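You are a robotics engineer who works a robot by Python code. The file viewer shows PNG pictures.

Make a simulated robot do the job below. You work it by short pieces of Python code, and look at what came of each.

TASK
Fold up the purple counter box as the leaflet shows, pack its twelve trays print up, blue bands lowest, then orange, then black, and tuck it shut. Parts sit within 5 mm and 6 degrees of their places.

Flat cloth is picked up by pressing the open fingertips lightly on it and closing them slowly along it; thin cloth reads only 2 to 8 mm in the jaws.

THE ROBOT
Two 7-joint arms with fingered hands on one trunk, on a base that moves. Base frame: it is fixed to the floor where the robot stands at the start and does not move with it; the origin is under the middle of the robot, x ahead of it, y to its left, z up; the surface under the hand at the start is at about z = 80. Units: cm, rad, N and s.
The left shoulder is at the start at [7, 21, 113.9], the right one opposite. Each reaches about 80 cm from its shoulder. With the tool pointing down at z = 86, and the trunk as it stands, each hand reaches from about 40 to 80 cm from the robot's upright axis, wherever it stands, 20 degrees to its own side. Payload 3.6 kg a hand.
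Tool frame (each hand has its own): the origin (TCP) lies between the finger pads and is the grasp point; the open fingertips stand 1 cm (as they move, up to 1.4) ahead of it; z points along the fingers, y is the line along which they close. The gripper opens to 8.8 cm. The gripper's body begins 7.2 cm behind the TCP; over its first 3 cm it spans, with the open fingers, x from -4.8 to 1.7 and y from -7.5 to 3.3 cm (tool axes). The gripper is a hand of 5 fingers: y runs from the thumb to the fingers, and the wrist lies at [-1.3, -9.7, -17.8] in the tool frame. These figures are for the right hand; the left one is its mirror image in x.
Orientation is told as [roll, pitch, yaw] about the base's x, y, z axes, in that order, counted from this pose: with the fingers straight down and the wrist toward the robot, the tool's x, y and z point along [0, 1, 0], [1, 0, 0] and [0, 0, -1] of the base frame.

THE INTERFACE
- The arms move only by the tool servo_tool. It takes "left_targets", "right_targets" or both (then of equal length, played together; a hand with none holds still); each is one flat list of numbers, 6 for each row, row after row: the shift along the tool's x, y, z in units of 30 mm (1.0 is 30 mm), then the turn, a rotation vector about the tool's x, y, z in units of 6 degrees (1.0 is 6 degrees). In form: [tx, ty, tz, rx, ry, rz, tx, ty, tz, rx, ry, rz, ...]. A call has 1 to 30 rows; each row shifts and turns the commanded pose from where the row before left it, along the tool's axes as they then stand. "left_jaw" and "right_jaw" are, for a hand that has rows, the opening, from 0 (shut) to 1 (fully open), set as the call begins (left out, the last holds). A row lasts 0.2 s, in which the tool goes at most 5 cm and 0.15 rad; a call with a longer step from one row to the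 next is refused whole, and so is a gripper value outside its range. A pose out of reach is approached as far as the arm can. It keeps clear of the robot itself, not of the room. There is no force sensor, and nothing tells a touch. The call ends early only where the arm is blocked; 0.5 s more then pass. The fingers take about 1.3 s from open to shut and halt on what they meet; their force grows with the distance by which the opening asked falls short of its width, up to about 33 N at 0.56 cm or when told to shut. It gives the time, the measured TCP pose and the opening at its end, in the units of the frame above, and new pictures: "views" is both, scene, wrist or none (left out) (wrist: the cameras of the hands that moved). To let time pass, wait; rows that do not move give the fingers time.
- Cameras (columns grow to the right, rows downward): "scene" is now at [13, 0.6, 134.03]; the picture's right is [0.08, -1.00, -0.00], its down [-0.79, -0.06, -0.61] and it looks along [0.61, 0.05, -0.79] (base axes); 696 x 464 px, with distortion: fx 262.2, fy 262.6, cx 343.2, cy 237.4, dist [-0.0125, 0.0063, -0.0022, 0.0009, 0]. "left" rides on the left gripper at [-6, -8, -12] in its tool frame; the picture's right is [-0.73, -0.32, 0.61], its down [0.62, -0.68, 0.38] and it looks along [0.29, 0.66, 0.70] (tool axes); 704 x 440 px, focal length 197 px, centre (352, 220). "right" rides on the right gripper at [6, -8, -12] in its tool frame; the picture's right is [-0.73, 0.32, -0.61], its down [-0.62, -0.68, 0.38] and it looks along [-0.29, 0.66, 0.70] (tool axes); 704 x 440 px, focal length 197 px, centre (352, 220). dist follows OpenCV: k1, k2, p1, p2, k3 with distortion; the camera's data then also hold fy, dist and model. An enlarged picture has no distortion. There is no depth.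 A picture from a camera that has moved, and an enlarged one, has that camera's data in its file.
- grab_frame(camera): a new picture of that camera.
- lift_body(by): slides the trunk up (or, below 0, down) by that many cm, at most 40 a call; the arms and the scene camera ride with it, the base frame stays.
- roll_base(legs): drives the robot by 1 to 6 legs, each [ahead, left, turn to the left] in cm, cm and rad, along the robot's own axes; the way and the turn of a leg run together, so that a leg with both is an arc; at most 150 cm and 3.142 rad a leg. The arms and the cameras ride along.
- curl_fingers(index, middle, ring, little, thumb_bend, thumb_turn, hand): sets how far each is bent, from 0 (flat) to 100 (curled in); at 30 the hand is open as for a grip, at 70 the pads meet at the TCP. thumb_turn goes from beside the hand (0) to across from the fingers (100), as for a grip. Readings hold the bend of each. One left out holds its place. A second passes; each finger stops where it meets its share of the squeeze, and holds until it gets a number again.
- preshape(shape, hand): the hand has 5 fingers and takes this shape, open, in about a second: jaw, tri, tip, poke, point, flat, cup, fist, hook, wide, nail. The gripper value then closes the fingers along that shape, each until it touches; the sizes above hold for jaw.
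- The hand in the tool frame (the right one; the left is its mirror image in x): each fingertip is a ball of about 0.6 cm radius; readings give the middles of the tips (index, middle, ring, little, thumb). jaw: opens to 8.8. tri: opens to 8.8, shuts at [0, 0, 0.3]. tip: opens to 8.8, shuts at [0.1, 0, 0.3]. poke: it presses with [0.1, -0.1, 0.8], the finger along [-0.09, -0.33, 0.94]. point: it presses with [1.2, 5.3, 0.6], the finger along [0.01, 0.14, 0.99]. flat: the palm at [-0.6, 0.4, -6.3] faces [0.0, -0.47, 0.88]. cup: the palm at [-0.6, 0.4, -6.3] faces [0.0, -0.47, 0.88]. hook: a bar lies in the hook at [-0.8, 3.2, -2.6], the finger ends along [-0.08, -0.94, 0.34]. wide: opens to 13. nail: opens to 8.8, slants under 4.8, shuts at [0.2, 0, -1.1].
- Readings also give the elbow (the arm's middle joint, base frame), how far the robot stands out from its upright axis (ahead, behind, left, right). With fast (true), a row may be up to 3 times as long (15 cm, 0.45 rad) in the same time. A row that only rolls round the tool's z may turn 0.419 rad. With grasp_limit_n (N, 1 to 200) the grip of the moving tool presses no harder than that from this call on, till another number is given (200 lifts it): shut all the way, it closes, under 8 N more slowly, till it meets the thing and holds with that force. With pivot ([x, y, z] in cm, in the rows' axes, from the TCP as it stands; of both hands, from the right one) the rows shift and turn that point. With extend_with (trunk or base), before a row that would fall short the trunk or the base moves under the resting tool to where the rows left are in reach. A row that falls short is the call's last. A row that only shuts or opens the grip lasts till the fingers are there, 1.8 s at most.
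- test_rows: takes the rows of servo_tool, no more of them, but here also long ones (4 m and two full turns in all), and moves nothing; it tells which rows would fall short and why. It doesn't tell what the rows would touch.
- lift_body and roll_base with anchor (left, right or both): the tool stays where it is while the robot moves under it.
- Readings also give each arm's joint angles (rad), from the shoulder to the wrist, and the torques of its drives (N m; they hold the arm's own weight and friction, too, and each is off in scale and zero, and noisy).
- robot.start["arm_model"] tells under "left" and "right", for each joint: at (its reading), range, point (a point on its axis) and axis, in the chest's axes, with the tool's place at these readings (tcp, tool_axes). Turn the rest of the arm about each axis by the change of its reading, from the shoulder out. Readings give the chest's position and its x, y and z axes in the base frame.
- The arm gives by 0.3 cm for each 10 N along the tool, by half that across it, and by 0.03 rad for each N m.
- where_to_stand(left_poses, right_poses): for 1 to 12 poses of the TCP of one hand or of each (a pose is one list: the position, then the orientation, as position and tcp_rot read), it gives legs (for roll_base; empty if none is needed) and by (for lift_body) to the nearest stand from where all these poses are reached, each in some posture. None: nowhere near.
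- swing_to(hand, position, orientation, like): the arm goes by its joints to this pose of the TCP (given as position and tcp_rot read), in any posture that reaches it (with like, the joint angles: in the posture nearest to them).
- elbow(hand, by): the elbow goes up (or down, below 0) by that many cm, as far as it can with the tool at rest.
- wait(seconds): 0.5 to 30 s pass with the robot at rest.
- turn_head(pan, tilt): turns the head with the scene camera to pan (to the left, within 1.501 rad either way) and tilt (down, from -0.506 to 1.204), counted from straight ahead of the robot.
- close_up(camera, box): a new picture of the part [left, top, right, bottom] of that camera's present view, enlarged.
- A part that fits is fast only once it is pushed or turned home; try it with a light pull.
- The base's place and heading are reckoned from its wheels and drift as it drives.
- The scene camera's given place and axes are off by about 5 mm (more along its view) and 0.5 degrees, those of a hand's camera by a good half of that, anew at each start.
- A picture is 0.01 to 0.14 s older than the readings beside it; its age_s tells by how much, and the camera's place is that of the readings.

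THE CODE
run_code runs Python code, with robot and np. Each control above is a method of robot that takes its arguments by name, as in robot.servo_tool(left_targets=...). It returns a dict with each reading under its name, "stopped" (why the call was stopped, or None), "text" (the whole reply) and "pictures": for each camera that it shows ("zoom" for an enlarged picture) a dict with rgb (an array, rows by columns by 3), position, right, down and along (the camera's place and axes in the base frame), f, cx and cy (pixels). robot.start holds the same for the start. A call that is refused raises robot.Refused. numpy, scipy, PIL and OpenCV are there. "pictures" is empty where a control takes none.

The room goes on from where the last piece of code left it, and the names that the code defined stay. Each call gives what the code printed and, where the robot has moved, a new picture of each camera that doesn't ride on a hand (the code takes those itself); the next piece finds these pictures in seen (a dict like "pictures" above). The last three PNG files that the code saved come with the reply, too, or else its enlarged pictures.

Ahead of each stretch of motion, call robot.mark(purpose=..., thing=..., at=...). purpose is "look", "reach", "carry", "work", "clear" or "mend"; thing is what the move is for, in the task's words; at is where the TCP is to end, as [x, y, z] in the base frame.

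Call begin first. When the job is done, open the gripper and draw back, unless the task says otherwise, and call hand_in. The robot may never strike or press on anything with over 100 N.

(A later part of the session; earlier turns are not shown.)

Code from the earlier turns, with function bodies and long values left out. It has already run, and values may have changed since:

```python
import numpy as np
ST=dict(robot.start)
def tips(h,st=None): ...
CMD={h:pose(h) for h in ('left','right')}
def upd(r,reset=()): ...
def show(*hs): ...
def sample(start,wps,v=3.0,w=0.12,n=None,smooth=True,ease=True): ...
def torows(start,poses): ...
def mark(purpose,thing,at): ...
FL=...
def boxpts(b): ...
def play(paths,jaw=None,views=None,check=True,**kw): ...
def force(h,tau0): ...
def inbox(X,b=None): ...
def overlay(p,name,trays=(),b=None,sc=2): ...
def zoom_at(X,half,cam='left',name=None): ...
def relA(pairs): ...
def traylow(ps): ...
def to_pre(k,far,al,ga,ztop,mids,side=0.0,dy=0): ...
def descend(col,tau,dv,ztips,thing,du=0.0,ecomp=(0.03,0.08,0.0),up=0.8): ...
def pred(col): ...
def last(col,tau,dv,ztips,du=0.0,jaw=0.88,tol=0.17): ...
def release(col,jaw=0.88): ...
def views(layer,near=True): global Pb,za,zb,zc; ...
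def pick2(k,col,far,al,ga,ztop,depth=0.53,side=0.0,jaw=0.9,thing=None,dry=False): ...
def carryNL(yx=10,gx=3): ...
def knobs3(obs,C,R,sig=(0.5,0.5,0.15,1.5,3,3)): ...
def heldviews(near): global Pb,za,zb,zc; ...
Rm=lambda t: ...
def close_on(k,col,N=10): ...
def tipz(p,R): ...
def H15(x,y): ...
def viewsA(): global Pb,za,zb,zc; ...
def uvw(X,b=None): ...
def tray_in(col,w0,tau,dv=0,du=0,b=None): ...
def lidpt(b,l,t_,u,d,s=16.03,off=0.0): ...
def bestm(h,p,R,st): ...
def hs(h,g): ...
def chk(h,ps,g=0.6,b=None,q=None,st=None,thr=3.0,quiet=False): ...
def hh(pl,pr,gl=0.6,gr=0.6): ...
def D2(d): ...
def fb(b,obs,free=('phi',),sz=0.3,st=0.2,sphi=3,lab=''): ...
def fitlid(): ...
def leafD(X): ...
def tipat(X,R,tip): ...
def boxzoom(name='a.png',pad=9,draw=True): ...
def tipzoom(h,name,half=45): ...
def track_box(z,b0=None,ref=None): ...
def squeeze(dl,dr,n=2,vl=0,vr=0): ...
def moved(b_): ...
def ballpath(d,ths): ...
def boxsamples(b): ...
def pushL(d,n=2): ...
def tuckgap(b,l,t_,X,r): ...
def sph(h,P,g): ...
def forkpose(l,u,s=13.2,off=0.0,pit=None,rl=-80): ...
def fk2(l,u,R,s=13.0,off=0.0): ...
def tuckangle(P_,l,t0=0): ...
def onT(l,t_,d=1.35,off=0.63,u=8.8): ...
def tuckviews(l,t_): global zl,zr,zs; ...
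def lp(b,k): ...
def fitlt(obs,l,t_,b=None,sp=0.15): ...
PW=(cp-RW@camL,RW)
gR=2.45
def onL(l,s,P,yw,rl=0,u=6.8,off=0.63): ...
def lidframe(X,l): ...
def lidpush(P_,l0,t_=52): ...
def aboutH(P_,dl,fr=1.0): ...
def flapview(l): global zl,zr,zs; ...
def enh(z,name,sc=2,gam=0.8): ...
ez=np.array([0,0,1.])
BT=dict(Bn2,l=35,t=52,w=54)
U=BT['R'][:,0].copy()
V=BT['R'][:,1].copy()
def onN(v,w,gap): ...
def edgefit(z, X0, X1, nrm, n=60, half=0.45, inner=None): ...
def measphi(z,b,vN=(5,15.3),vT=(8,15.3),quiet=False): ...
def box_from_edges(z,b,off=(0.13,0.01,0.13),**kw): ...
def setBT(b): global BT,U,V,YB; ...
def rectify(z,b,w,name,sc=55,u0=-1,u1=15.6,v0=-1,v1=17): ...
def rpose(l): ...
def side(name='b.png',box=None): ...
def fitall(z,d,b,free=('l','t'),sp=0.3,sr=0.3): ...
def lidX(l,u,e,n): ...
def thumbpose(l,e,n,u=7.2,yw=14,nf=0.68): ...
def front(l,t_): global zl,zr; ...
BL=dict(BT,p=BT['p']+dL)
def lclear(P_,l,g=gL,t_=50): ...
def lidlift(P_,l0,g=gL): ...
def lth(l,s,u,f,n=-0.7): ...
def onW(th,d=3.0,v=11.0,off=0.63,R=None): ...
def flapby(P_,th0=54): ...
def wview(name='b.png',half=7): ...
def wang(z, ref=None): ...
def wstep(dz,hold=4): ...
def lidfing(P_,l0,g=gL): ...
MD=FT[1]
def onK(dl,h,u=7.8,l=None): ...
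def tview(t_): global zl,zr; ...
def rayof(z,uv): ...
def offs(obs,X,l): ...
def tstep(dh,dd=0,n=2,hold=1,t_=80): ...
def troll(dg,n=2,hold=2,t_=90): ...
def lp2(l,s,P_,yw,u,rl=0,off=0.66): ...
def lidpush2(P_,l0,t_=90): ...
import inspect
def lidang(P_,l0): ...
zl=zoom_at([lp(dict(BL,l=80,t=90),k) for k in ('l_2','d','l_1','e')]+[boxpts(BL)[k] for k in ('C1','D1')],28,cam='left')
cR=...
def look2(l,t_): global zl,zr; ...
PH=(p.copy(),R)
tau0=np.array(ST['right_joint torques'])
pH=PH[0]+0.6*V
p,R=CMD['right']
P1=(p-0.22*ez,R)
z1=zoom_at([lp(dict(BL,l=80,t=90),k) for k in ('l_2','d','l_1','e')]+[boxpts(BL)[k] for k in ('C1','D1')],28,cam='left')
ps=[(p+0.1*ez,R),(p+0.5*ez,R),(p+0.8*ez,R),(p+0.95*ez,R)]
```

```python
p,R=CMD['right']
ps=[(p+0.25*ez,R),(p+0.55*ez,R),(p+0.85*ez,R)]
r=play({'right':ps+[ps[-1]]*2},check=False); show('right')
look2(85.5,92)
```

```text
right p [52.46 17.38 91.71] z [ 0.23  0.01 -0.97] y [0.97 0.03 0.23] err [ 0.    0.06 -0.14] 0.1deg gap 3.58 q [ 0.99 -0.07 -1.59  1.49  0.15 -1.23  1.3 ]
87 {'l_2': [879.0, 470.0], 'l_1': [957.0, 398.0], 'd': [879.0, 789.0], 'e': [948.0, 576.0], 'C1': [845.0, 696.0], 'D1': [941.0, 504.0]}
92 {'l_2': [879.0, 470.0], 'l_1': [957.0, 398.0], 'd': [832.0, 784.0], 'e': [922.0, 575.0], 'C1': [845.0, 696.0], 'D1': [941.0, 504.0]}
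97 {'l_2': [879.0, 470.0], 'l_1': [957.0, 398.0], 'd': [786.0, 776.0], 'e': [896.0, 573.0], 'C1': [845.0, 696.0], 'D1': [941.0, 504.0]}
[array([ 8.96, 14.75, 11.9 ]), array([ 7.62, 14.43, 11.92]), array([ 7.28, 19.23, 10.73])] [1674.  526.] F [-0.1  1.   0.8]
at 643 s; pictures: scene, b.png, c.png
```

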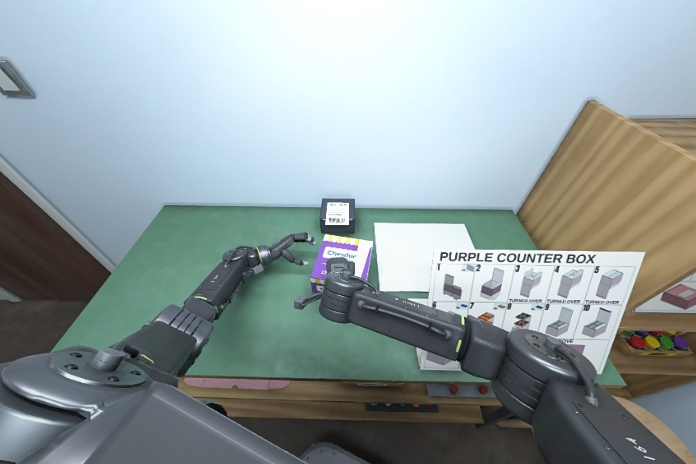

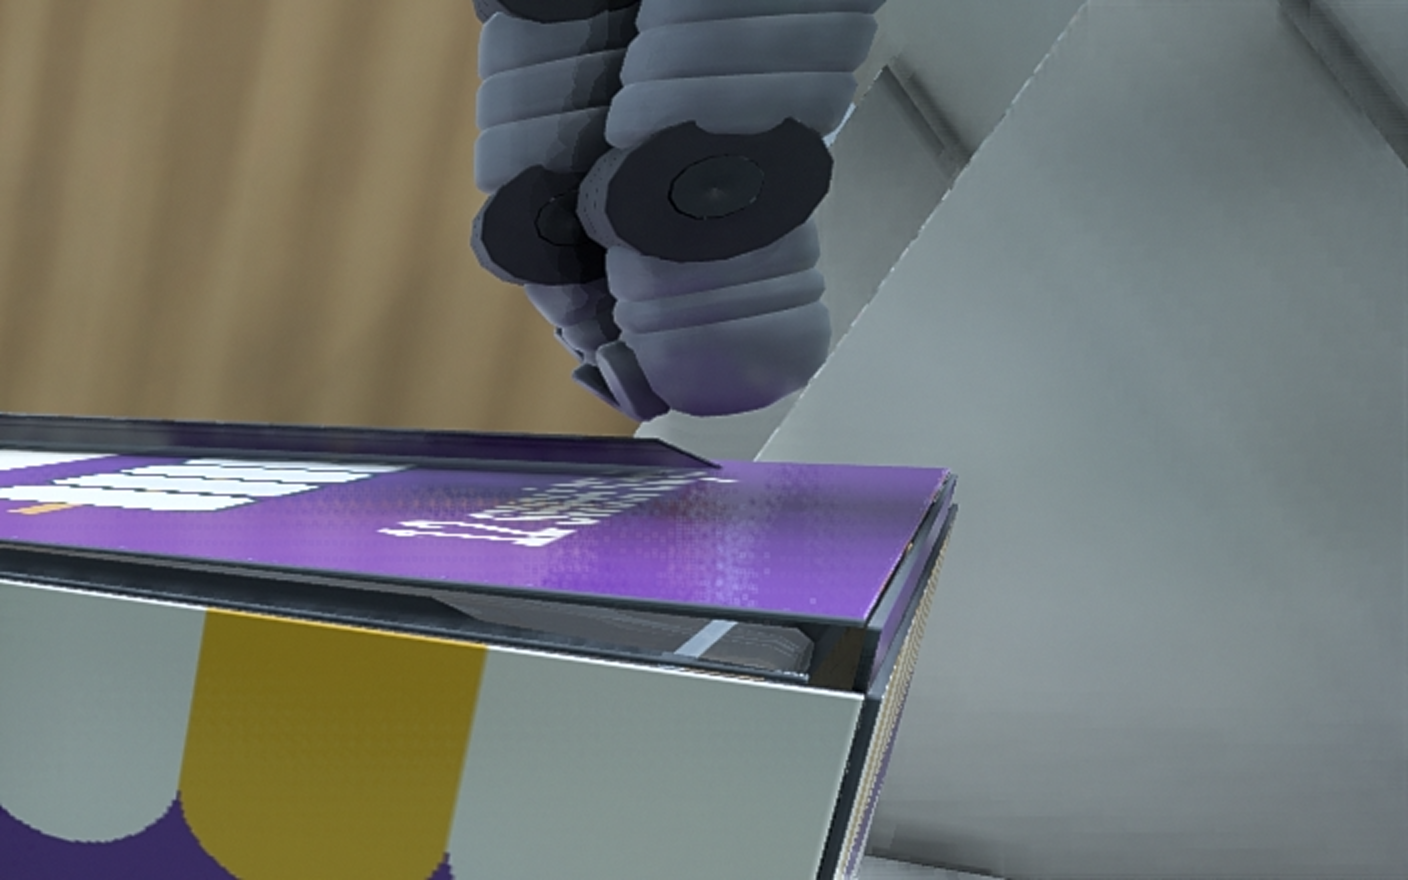

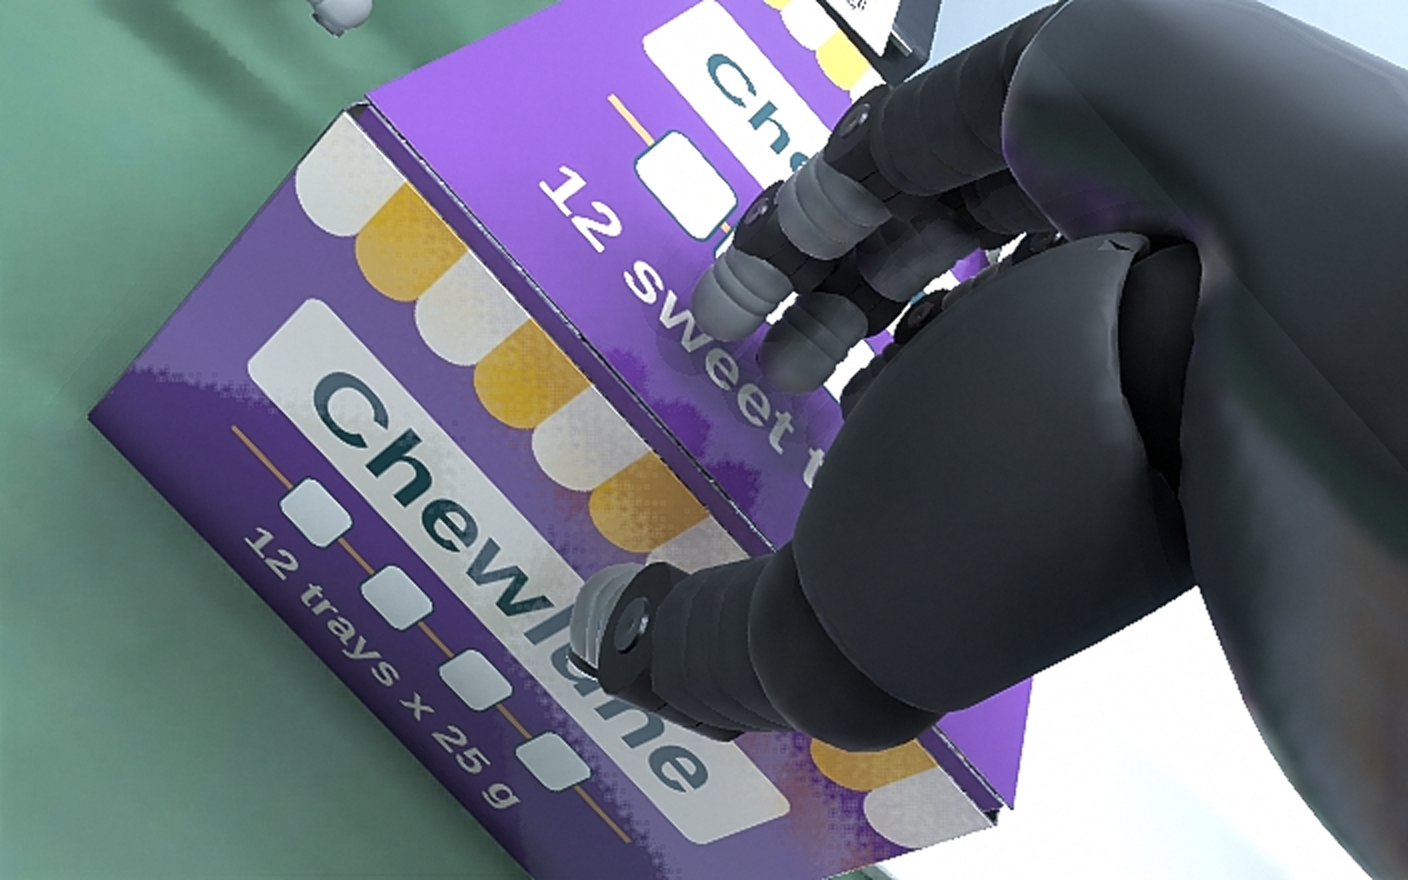

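```python
z0=zl
r=robot.wait(seconds=5); upd(r)
z1=zoom_at([lp(dict(BL,l=80,t=90),k) for k in ('l_2','d','l_1','e')]+[boxpts(BL)[k] for k in ('C1','D1')],28,cam='left'); overlay(z1,'a.png',[],None,sc=2)
z2=zoom_at([boxpts(BL)[k] for k in ('A1','B1','C1','D1')],15,cam='left'); overlay(z2,'b.png',[],None,sc=2)
z3=zoom_at([boxpts(BT)[k] for k in ('A1','B1','C1','D1','C0','D0')],12,cam='scene'); overlay(z3,'c.png',[],None,sc=2)
```

```text
at 648 s; pictures: scene, a.png, b.png, c.png
```

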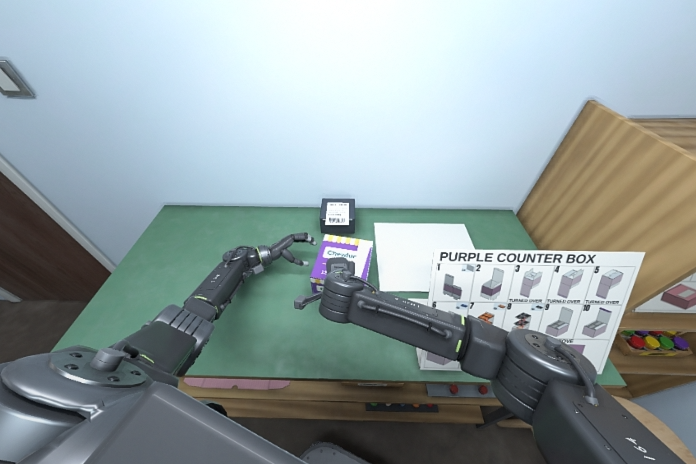

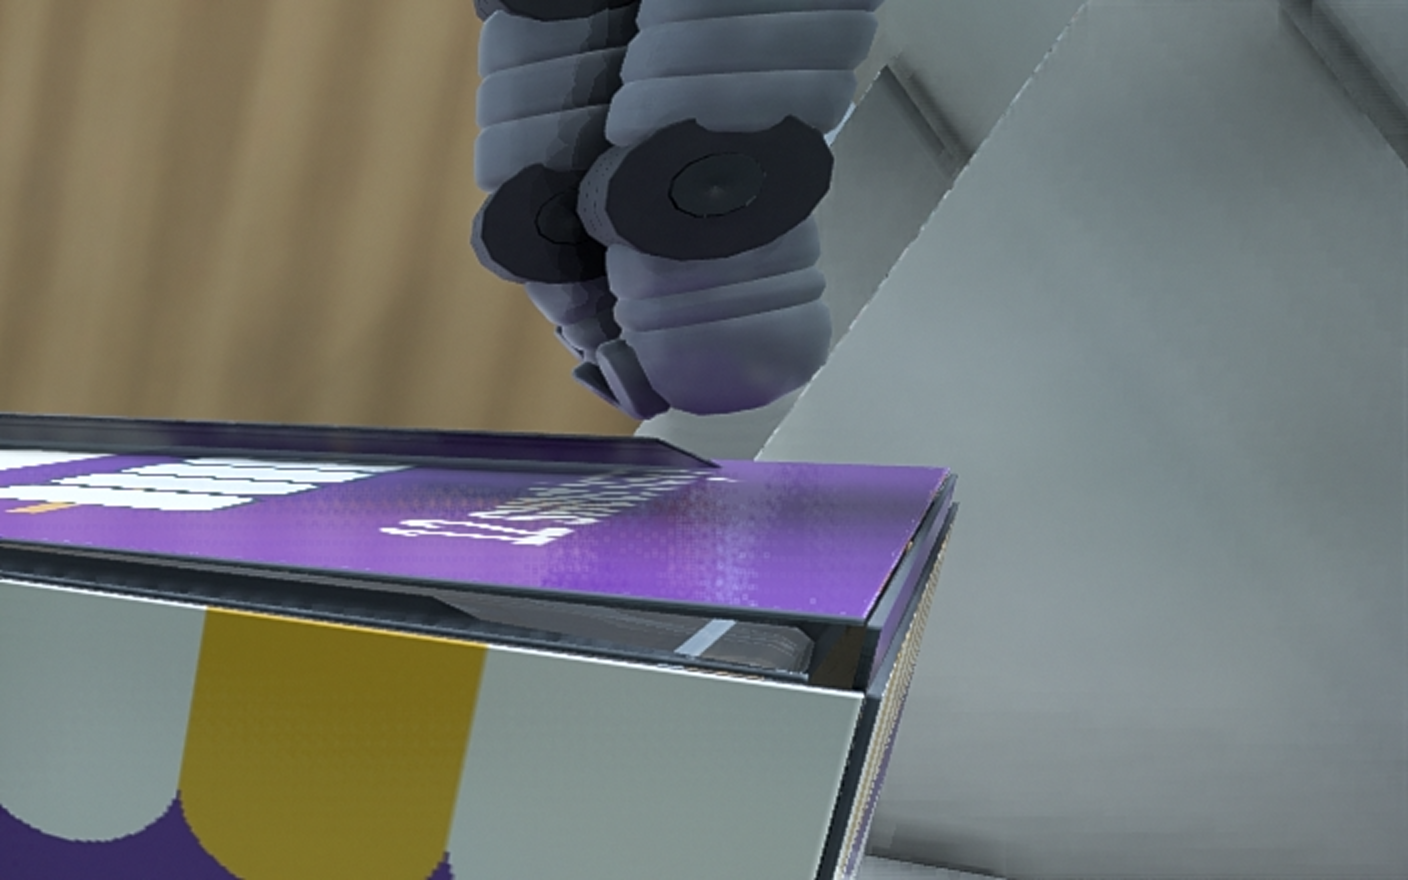

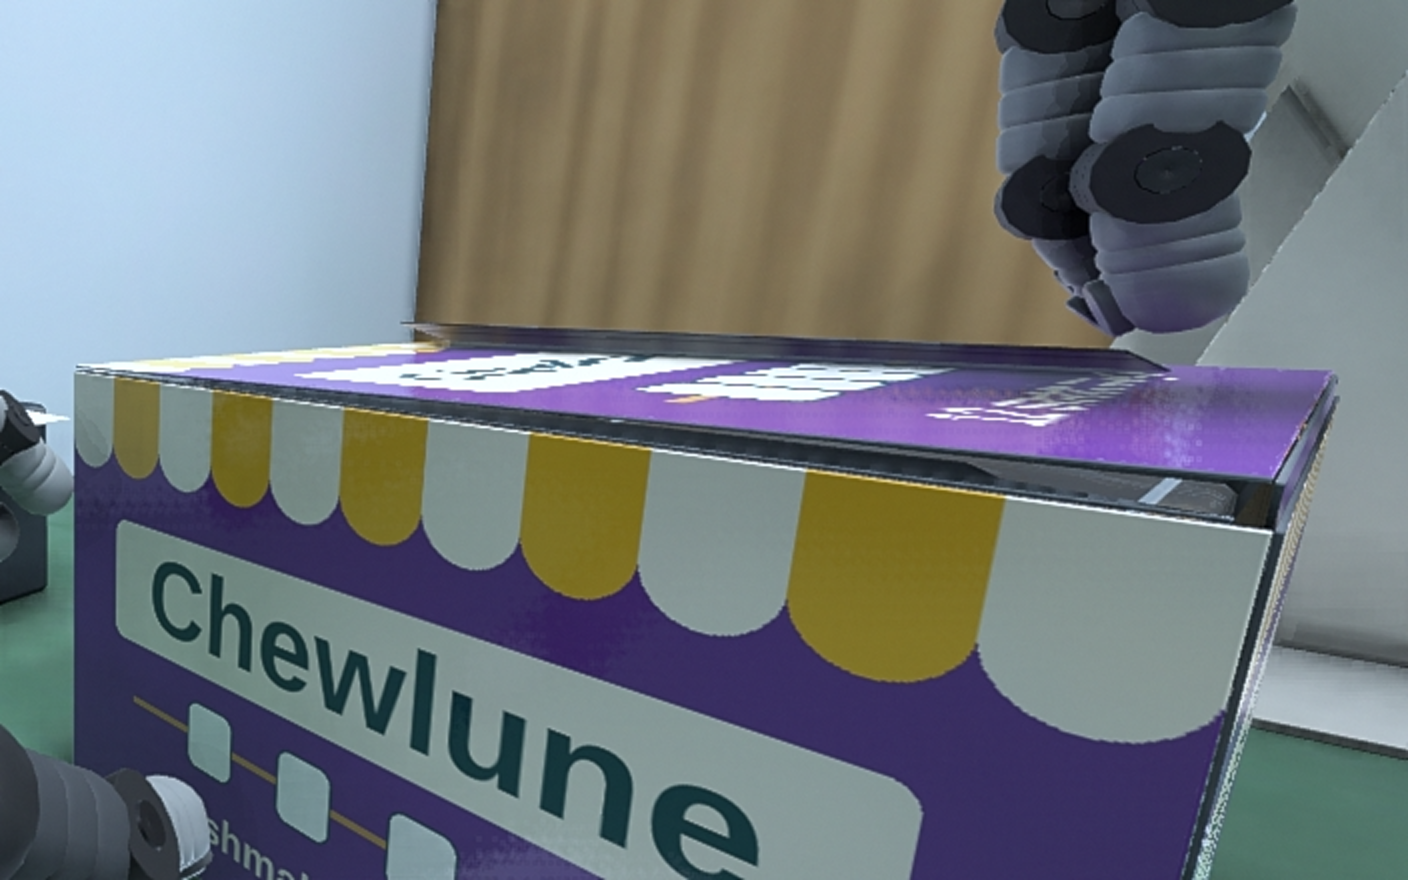

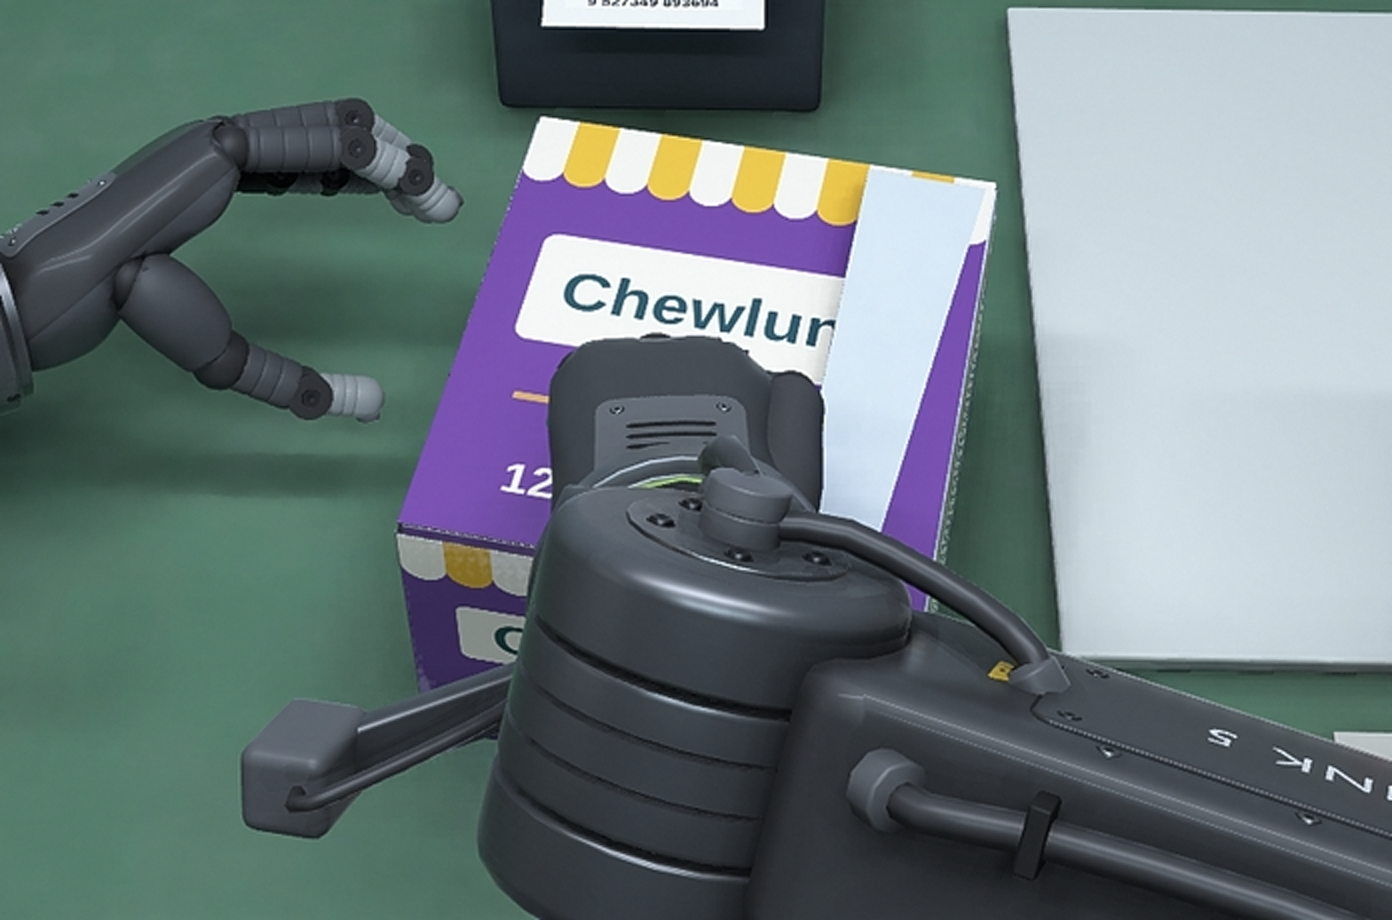

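```python
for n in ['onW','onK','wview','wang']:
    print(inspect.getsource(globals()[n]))
print(FL['w'],FL['n'])
print(np.array(ST['right_fingertips']))
import __main__
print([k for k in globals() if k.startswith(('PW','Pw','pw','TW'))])
```

```text
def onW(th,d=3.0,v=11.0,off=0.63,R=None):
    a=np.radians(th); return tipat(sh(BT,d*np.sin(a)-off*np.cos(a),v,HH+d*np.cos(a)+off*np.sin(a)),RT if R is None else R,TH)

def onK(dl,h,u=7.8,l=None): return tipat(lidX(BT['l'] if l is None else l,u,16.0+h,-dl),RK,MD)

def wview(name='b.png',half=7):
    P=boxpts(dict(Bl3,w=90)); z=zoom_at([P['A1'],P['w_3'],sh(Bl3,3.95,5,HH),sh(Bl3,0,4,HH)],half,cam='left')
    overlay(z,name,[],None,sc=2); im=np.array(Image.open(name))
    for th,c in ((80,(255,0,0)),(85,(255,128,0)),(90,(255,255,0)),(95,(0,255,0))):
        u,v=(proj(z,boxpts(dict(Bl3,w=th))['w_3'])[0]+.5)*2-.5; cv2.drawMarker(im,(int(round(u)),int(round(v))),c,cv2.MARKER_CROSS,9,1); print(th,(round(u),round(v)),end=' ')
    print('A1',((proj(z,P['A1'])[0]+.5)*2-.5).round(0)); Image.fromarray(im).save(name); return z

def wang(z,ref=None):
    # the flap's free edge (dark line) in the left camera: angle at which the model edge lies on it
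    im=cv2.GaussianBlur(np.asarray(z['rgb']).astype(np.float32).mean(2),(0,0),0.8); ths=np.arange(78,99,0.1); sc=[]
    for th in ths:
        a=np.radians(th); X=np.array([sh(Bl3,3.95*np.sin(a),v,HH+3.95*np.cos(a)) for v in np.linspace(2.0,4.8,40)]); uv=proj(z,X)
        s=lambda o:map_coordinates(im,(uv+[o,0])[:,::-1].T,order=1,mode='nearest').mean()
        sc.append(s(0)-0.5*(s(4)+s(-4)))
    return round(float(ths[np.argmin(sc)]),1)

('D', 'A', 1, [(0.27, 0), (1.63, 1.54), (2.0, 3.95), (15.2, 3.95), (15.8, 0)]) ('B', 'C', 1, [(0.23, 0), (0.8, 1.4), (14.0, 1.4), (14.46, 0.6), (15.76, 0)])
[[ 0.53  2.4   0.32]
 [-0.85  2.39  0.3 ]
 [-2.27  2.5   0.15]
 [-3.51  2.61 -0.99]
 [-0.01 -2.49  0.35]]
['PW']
at 648 s; pictures: none, as the robot has not moved
```

```python
p,R=CMD['right']; m=inbox(tips('right')[1],cR); print(m)
base=p+(3.25-m[0])*U+(13.1-m[1])*V   # same height, middle tip at w=m[2]
z_=lambda w_: base+(w_-m[2]-0.14)*ez
ps=sample(CMD['right'],[(z_(11.9),R),(z_(11.2),R)],v=1.6)+[(z_(10.85),R),(z_(10.6),R),(z_(10.42),R)]
o=chk('right',ps,gR,b=dict(BT,l=90,w=90)); print(len(ps),[round(float(x['q'][5]),2) for x in o])
for P_ in ps: print(inbox(P_[0]+R@MD,cR).round(2),end=' ')
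print(robot.test_rows(right_targets=torows(CMD['right'],ps))['text'][:100])
```

```text
[ 7.63 14.43 11.92]
right 8 {'T': (1.27, 'ring', 7), 'Fw': (1.13, 'th', 7), 'w': (-0.28, 'mid', 7), 'l': (-0.28, 'mid', 7)} arm: m 0.20 clr 9.1 err 0.0 [ 0.98  0.05 -1.59  1.53  0.15 -1.14  1.29] [ 24. -14. 109.]
8 [-1.21, -1.2, -1.19, -1.17, -1.16, -1.15, -1.15, -1.14]
[ 6.82 14.23 11.99] [ 5.55 13.84 11.98] [ 4.28 13.45 11.97] [ 3.13 13.1  11.74] [ 3.13 13.1  11.14] [ 3.13 13.1  10.79] [ 3.13 13.1  10.54] [ 3.13 13.1  10.36] every row is in reach
right fingertips at the last pose, as now bent (base frame): [[55.2, 13.3, 90.
at 648 s; pictures: scene
```

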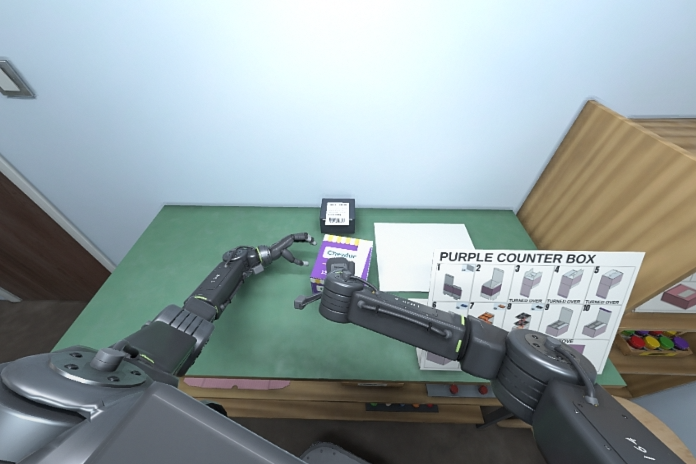

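```python
mark('work','wide dust flap and lid of the purple counter box',ps[-1][0])
r=play({'right':ps[:5]},check=False); tau0=np.array(ST['right_joint torques'])
r=play({'right':ps[5:]+[(z_(10.25),R)]*2},check=False); show('right')
def look3():
    global z1,z2,z3
    z1=zoom_at([lp(dict(BL,l=80,t=90),k) for k in ('l_2','d','l_1','e')]+[boxpts(BL)[k] for k in ('C1','D1')],28,cam='left'); overlay(z1,'a.png',[],None,sc=2)
    z2=zoom_at([boxpts(BL)[k] for k in ('A1','B1','C1','D1')],15,cam='left'); overlay(z2,'b.png',[],None,sc=2)
    z3=zoom_at([boxpts(BT)[k] for k in ('A1','B1','C1','D1','C0','D0')],12,cam='scene'); overlay(z3,'c.png',[],None,sc=2)
    print([inbox(x,cR).round(2) for x in tips('right')[[0,1,2,4]]],'F',(force('right',tau0)@BT['R']).round(1))
look3()
```

```text
right p [52.77 12.83 90.44] z [ 0.24  0.01 -0.97] y [0.97 0.04 0.24] err [-0.08  0.08  0.4 ] 0.5deg gap 3.6 q [ 0.99  0.04 -1.59  1.53  0.14 -1.15  1.29]
[array([ 4.59, 13.5 , 10.67]), array([ 3.17, 13.06, 10.7 ]), array([ 1.89, 12.75, 10.87]), array([ 2.89, 17.95,  9.45])] F [-1.3  1.3 -6.8]
at 651 s; pictures: scene, a.png, b.png, c.png
```

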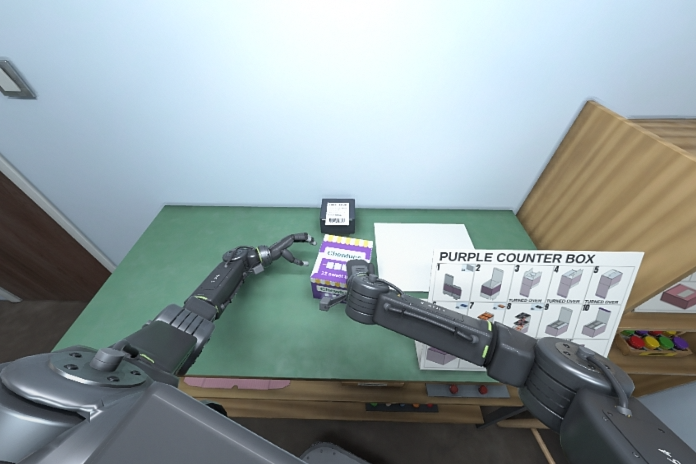

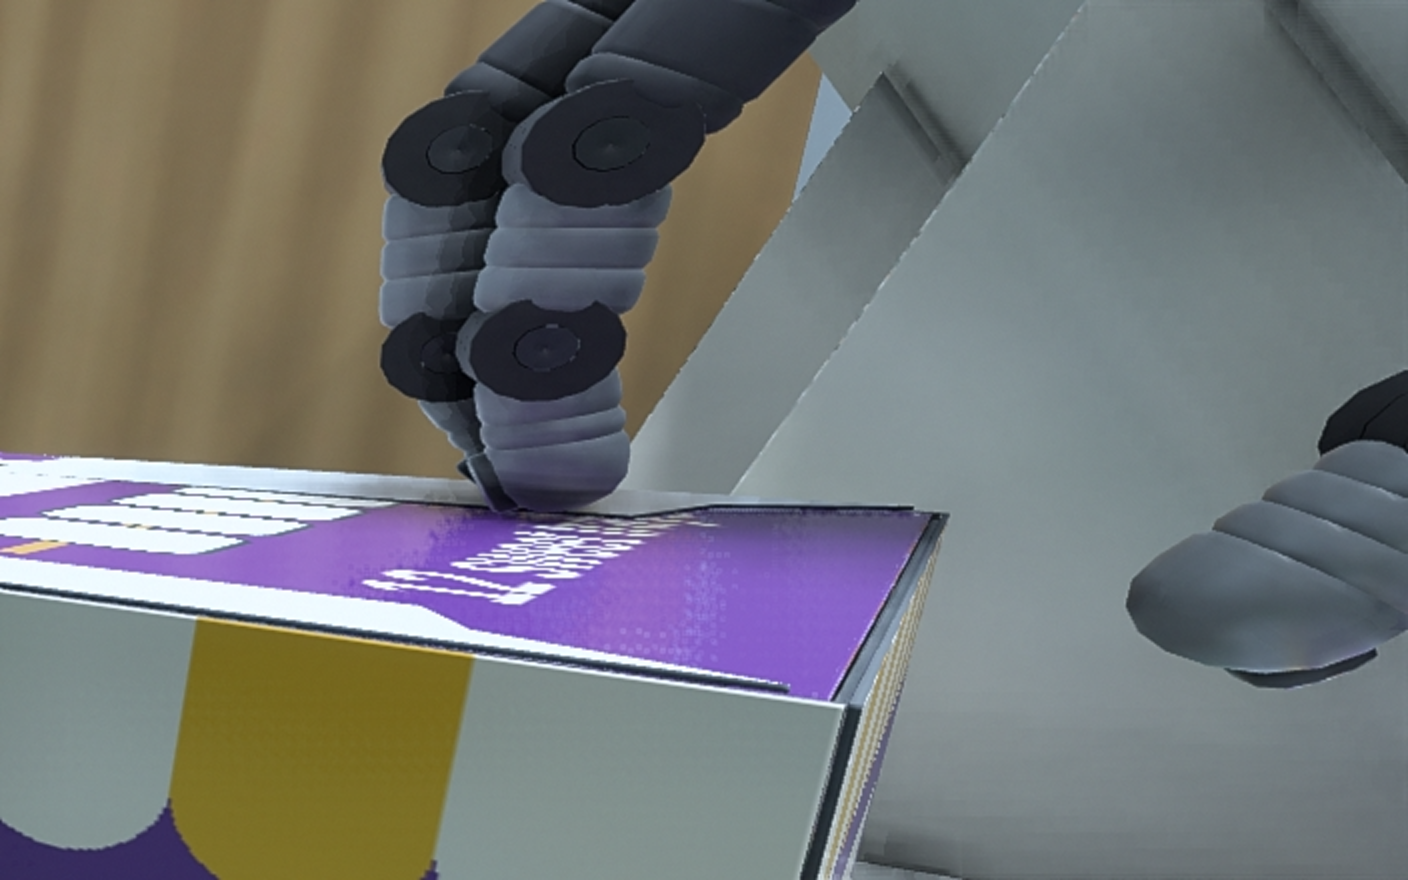

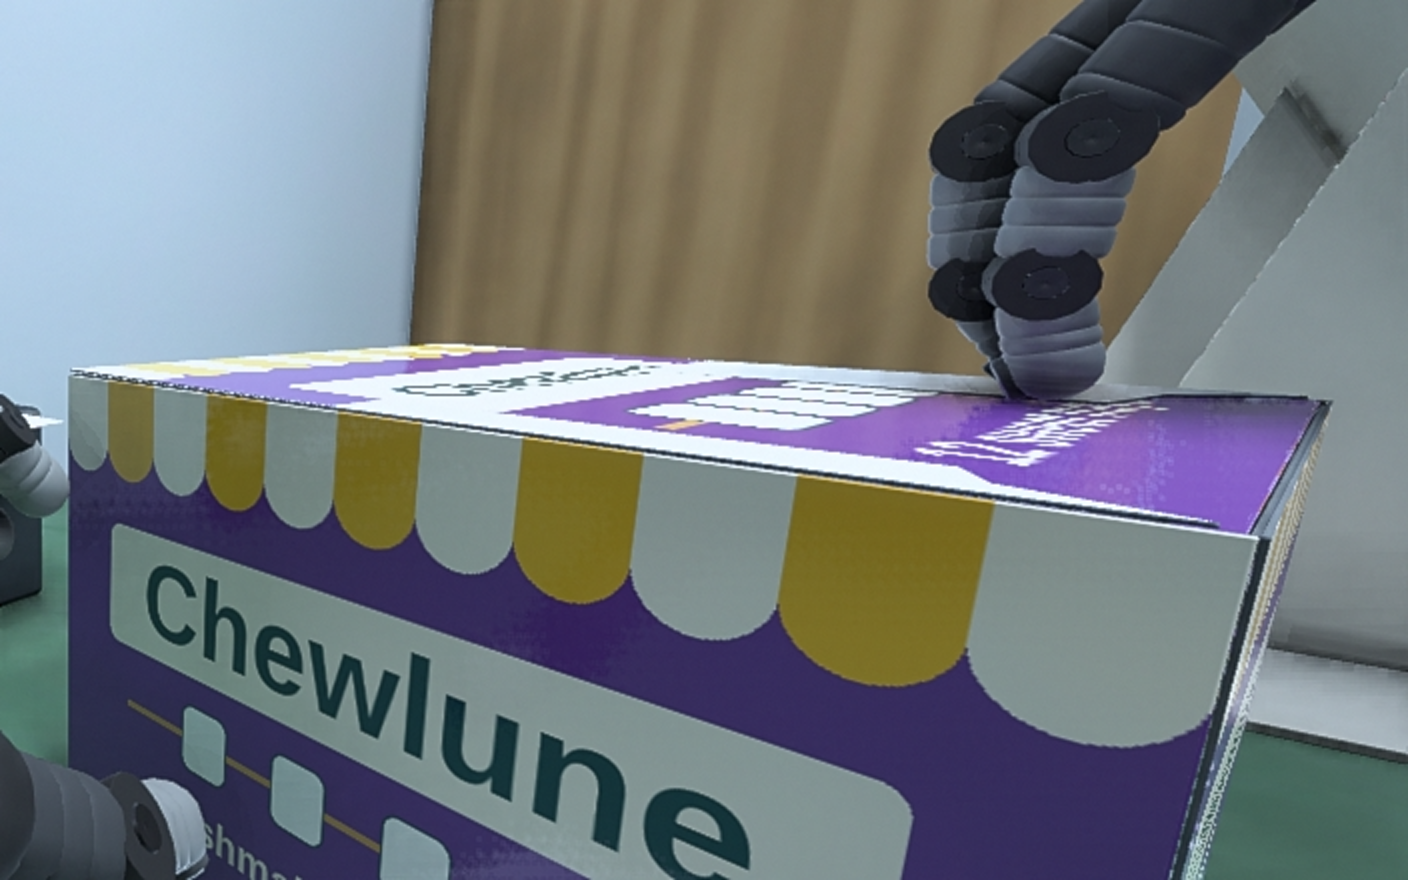

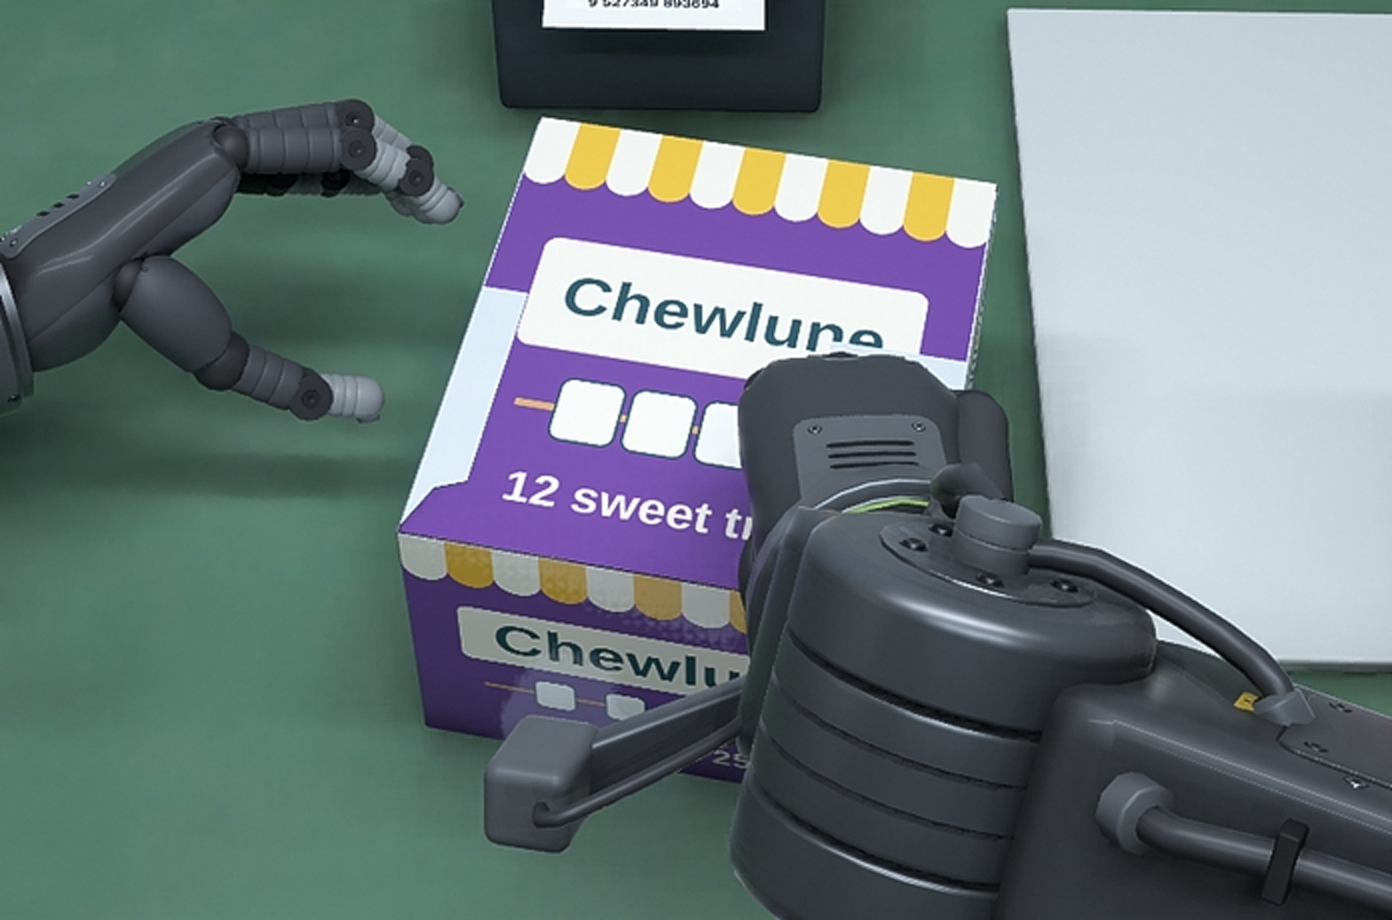

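```python
print(inbox(PW[0],BT).round(2) if isinstance(PW,tuple) else PW)
p,R=CMD['right']; P1=(p-0.32*ez,R)
r=play({'right':[(p-0.16*ez,R)]+[P1]*9},check=False); show('right'); print([inbox(x,cR).round(2) for x in tips('right')[[0,1,2,4]]],'F',(force('right',tau0)@BT['R']).round(1))
ps=[(p+0.2*ez,R),(p+0.8*ez,R),(p+1.4*ez,R),(p+1.7*ez,R)]
mark('clear','wide dust flap and lid of the purple counter box',ps[-1][0])
r=play({'right':ps+[ps[-1]]},check=False); look3()
```

```text
[22.17  6.9   7.33]
right p [52.82 12.84 90.55] z [ 0.26  0.   -0.97] y [0.97 0.03 0.26] err [-0.03  0.09  0.83] 1.3deg gap 3.43 q [ 0.98  0.04 -1.59  1.53  0.12 -1.14  1.3 ]
[array([ 4.6 , 13.45, 10.81]), array([ 3.18, 13.06, 10.73]), array([ 1.9 , 12.72, 11.02]), array([ 2.92, 17.89,  9.53])] F [ -2.8   4.4 -14.9]
[array([ 4.49, 13.41, 11.91]), array([ 3.06, 12.95, 11.92]), array([ 1.79, 12.68, 12.11]), array([ 2.8 , 17.89, 10.75])] F [-1.1  0.8  1.5]
at 655 s; pictures: scene, a.png, b.png, c.png
```

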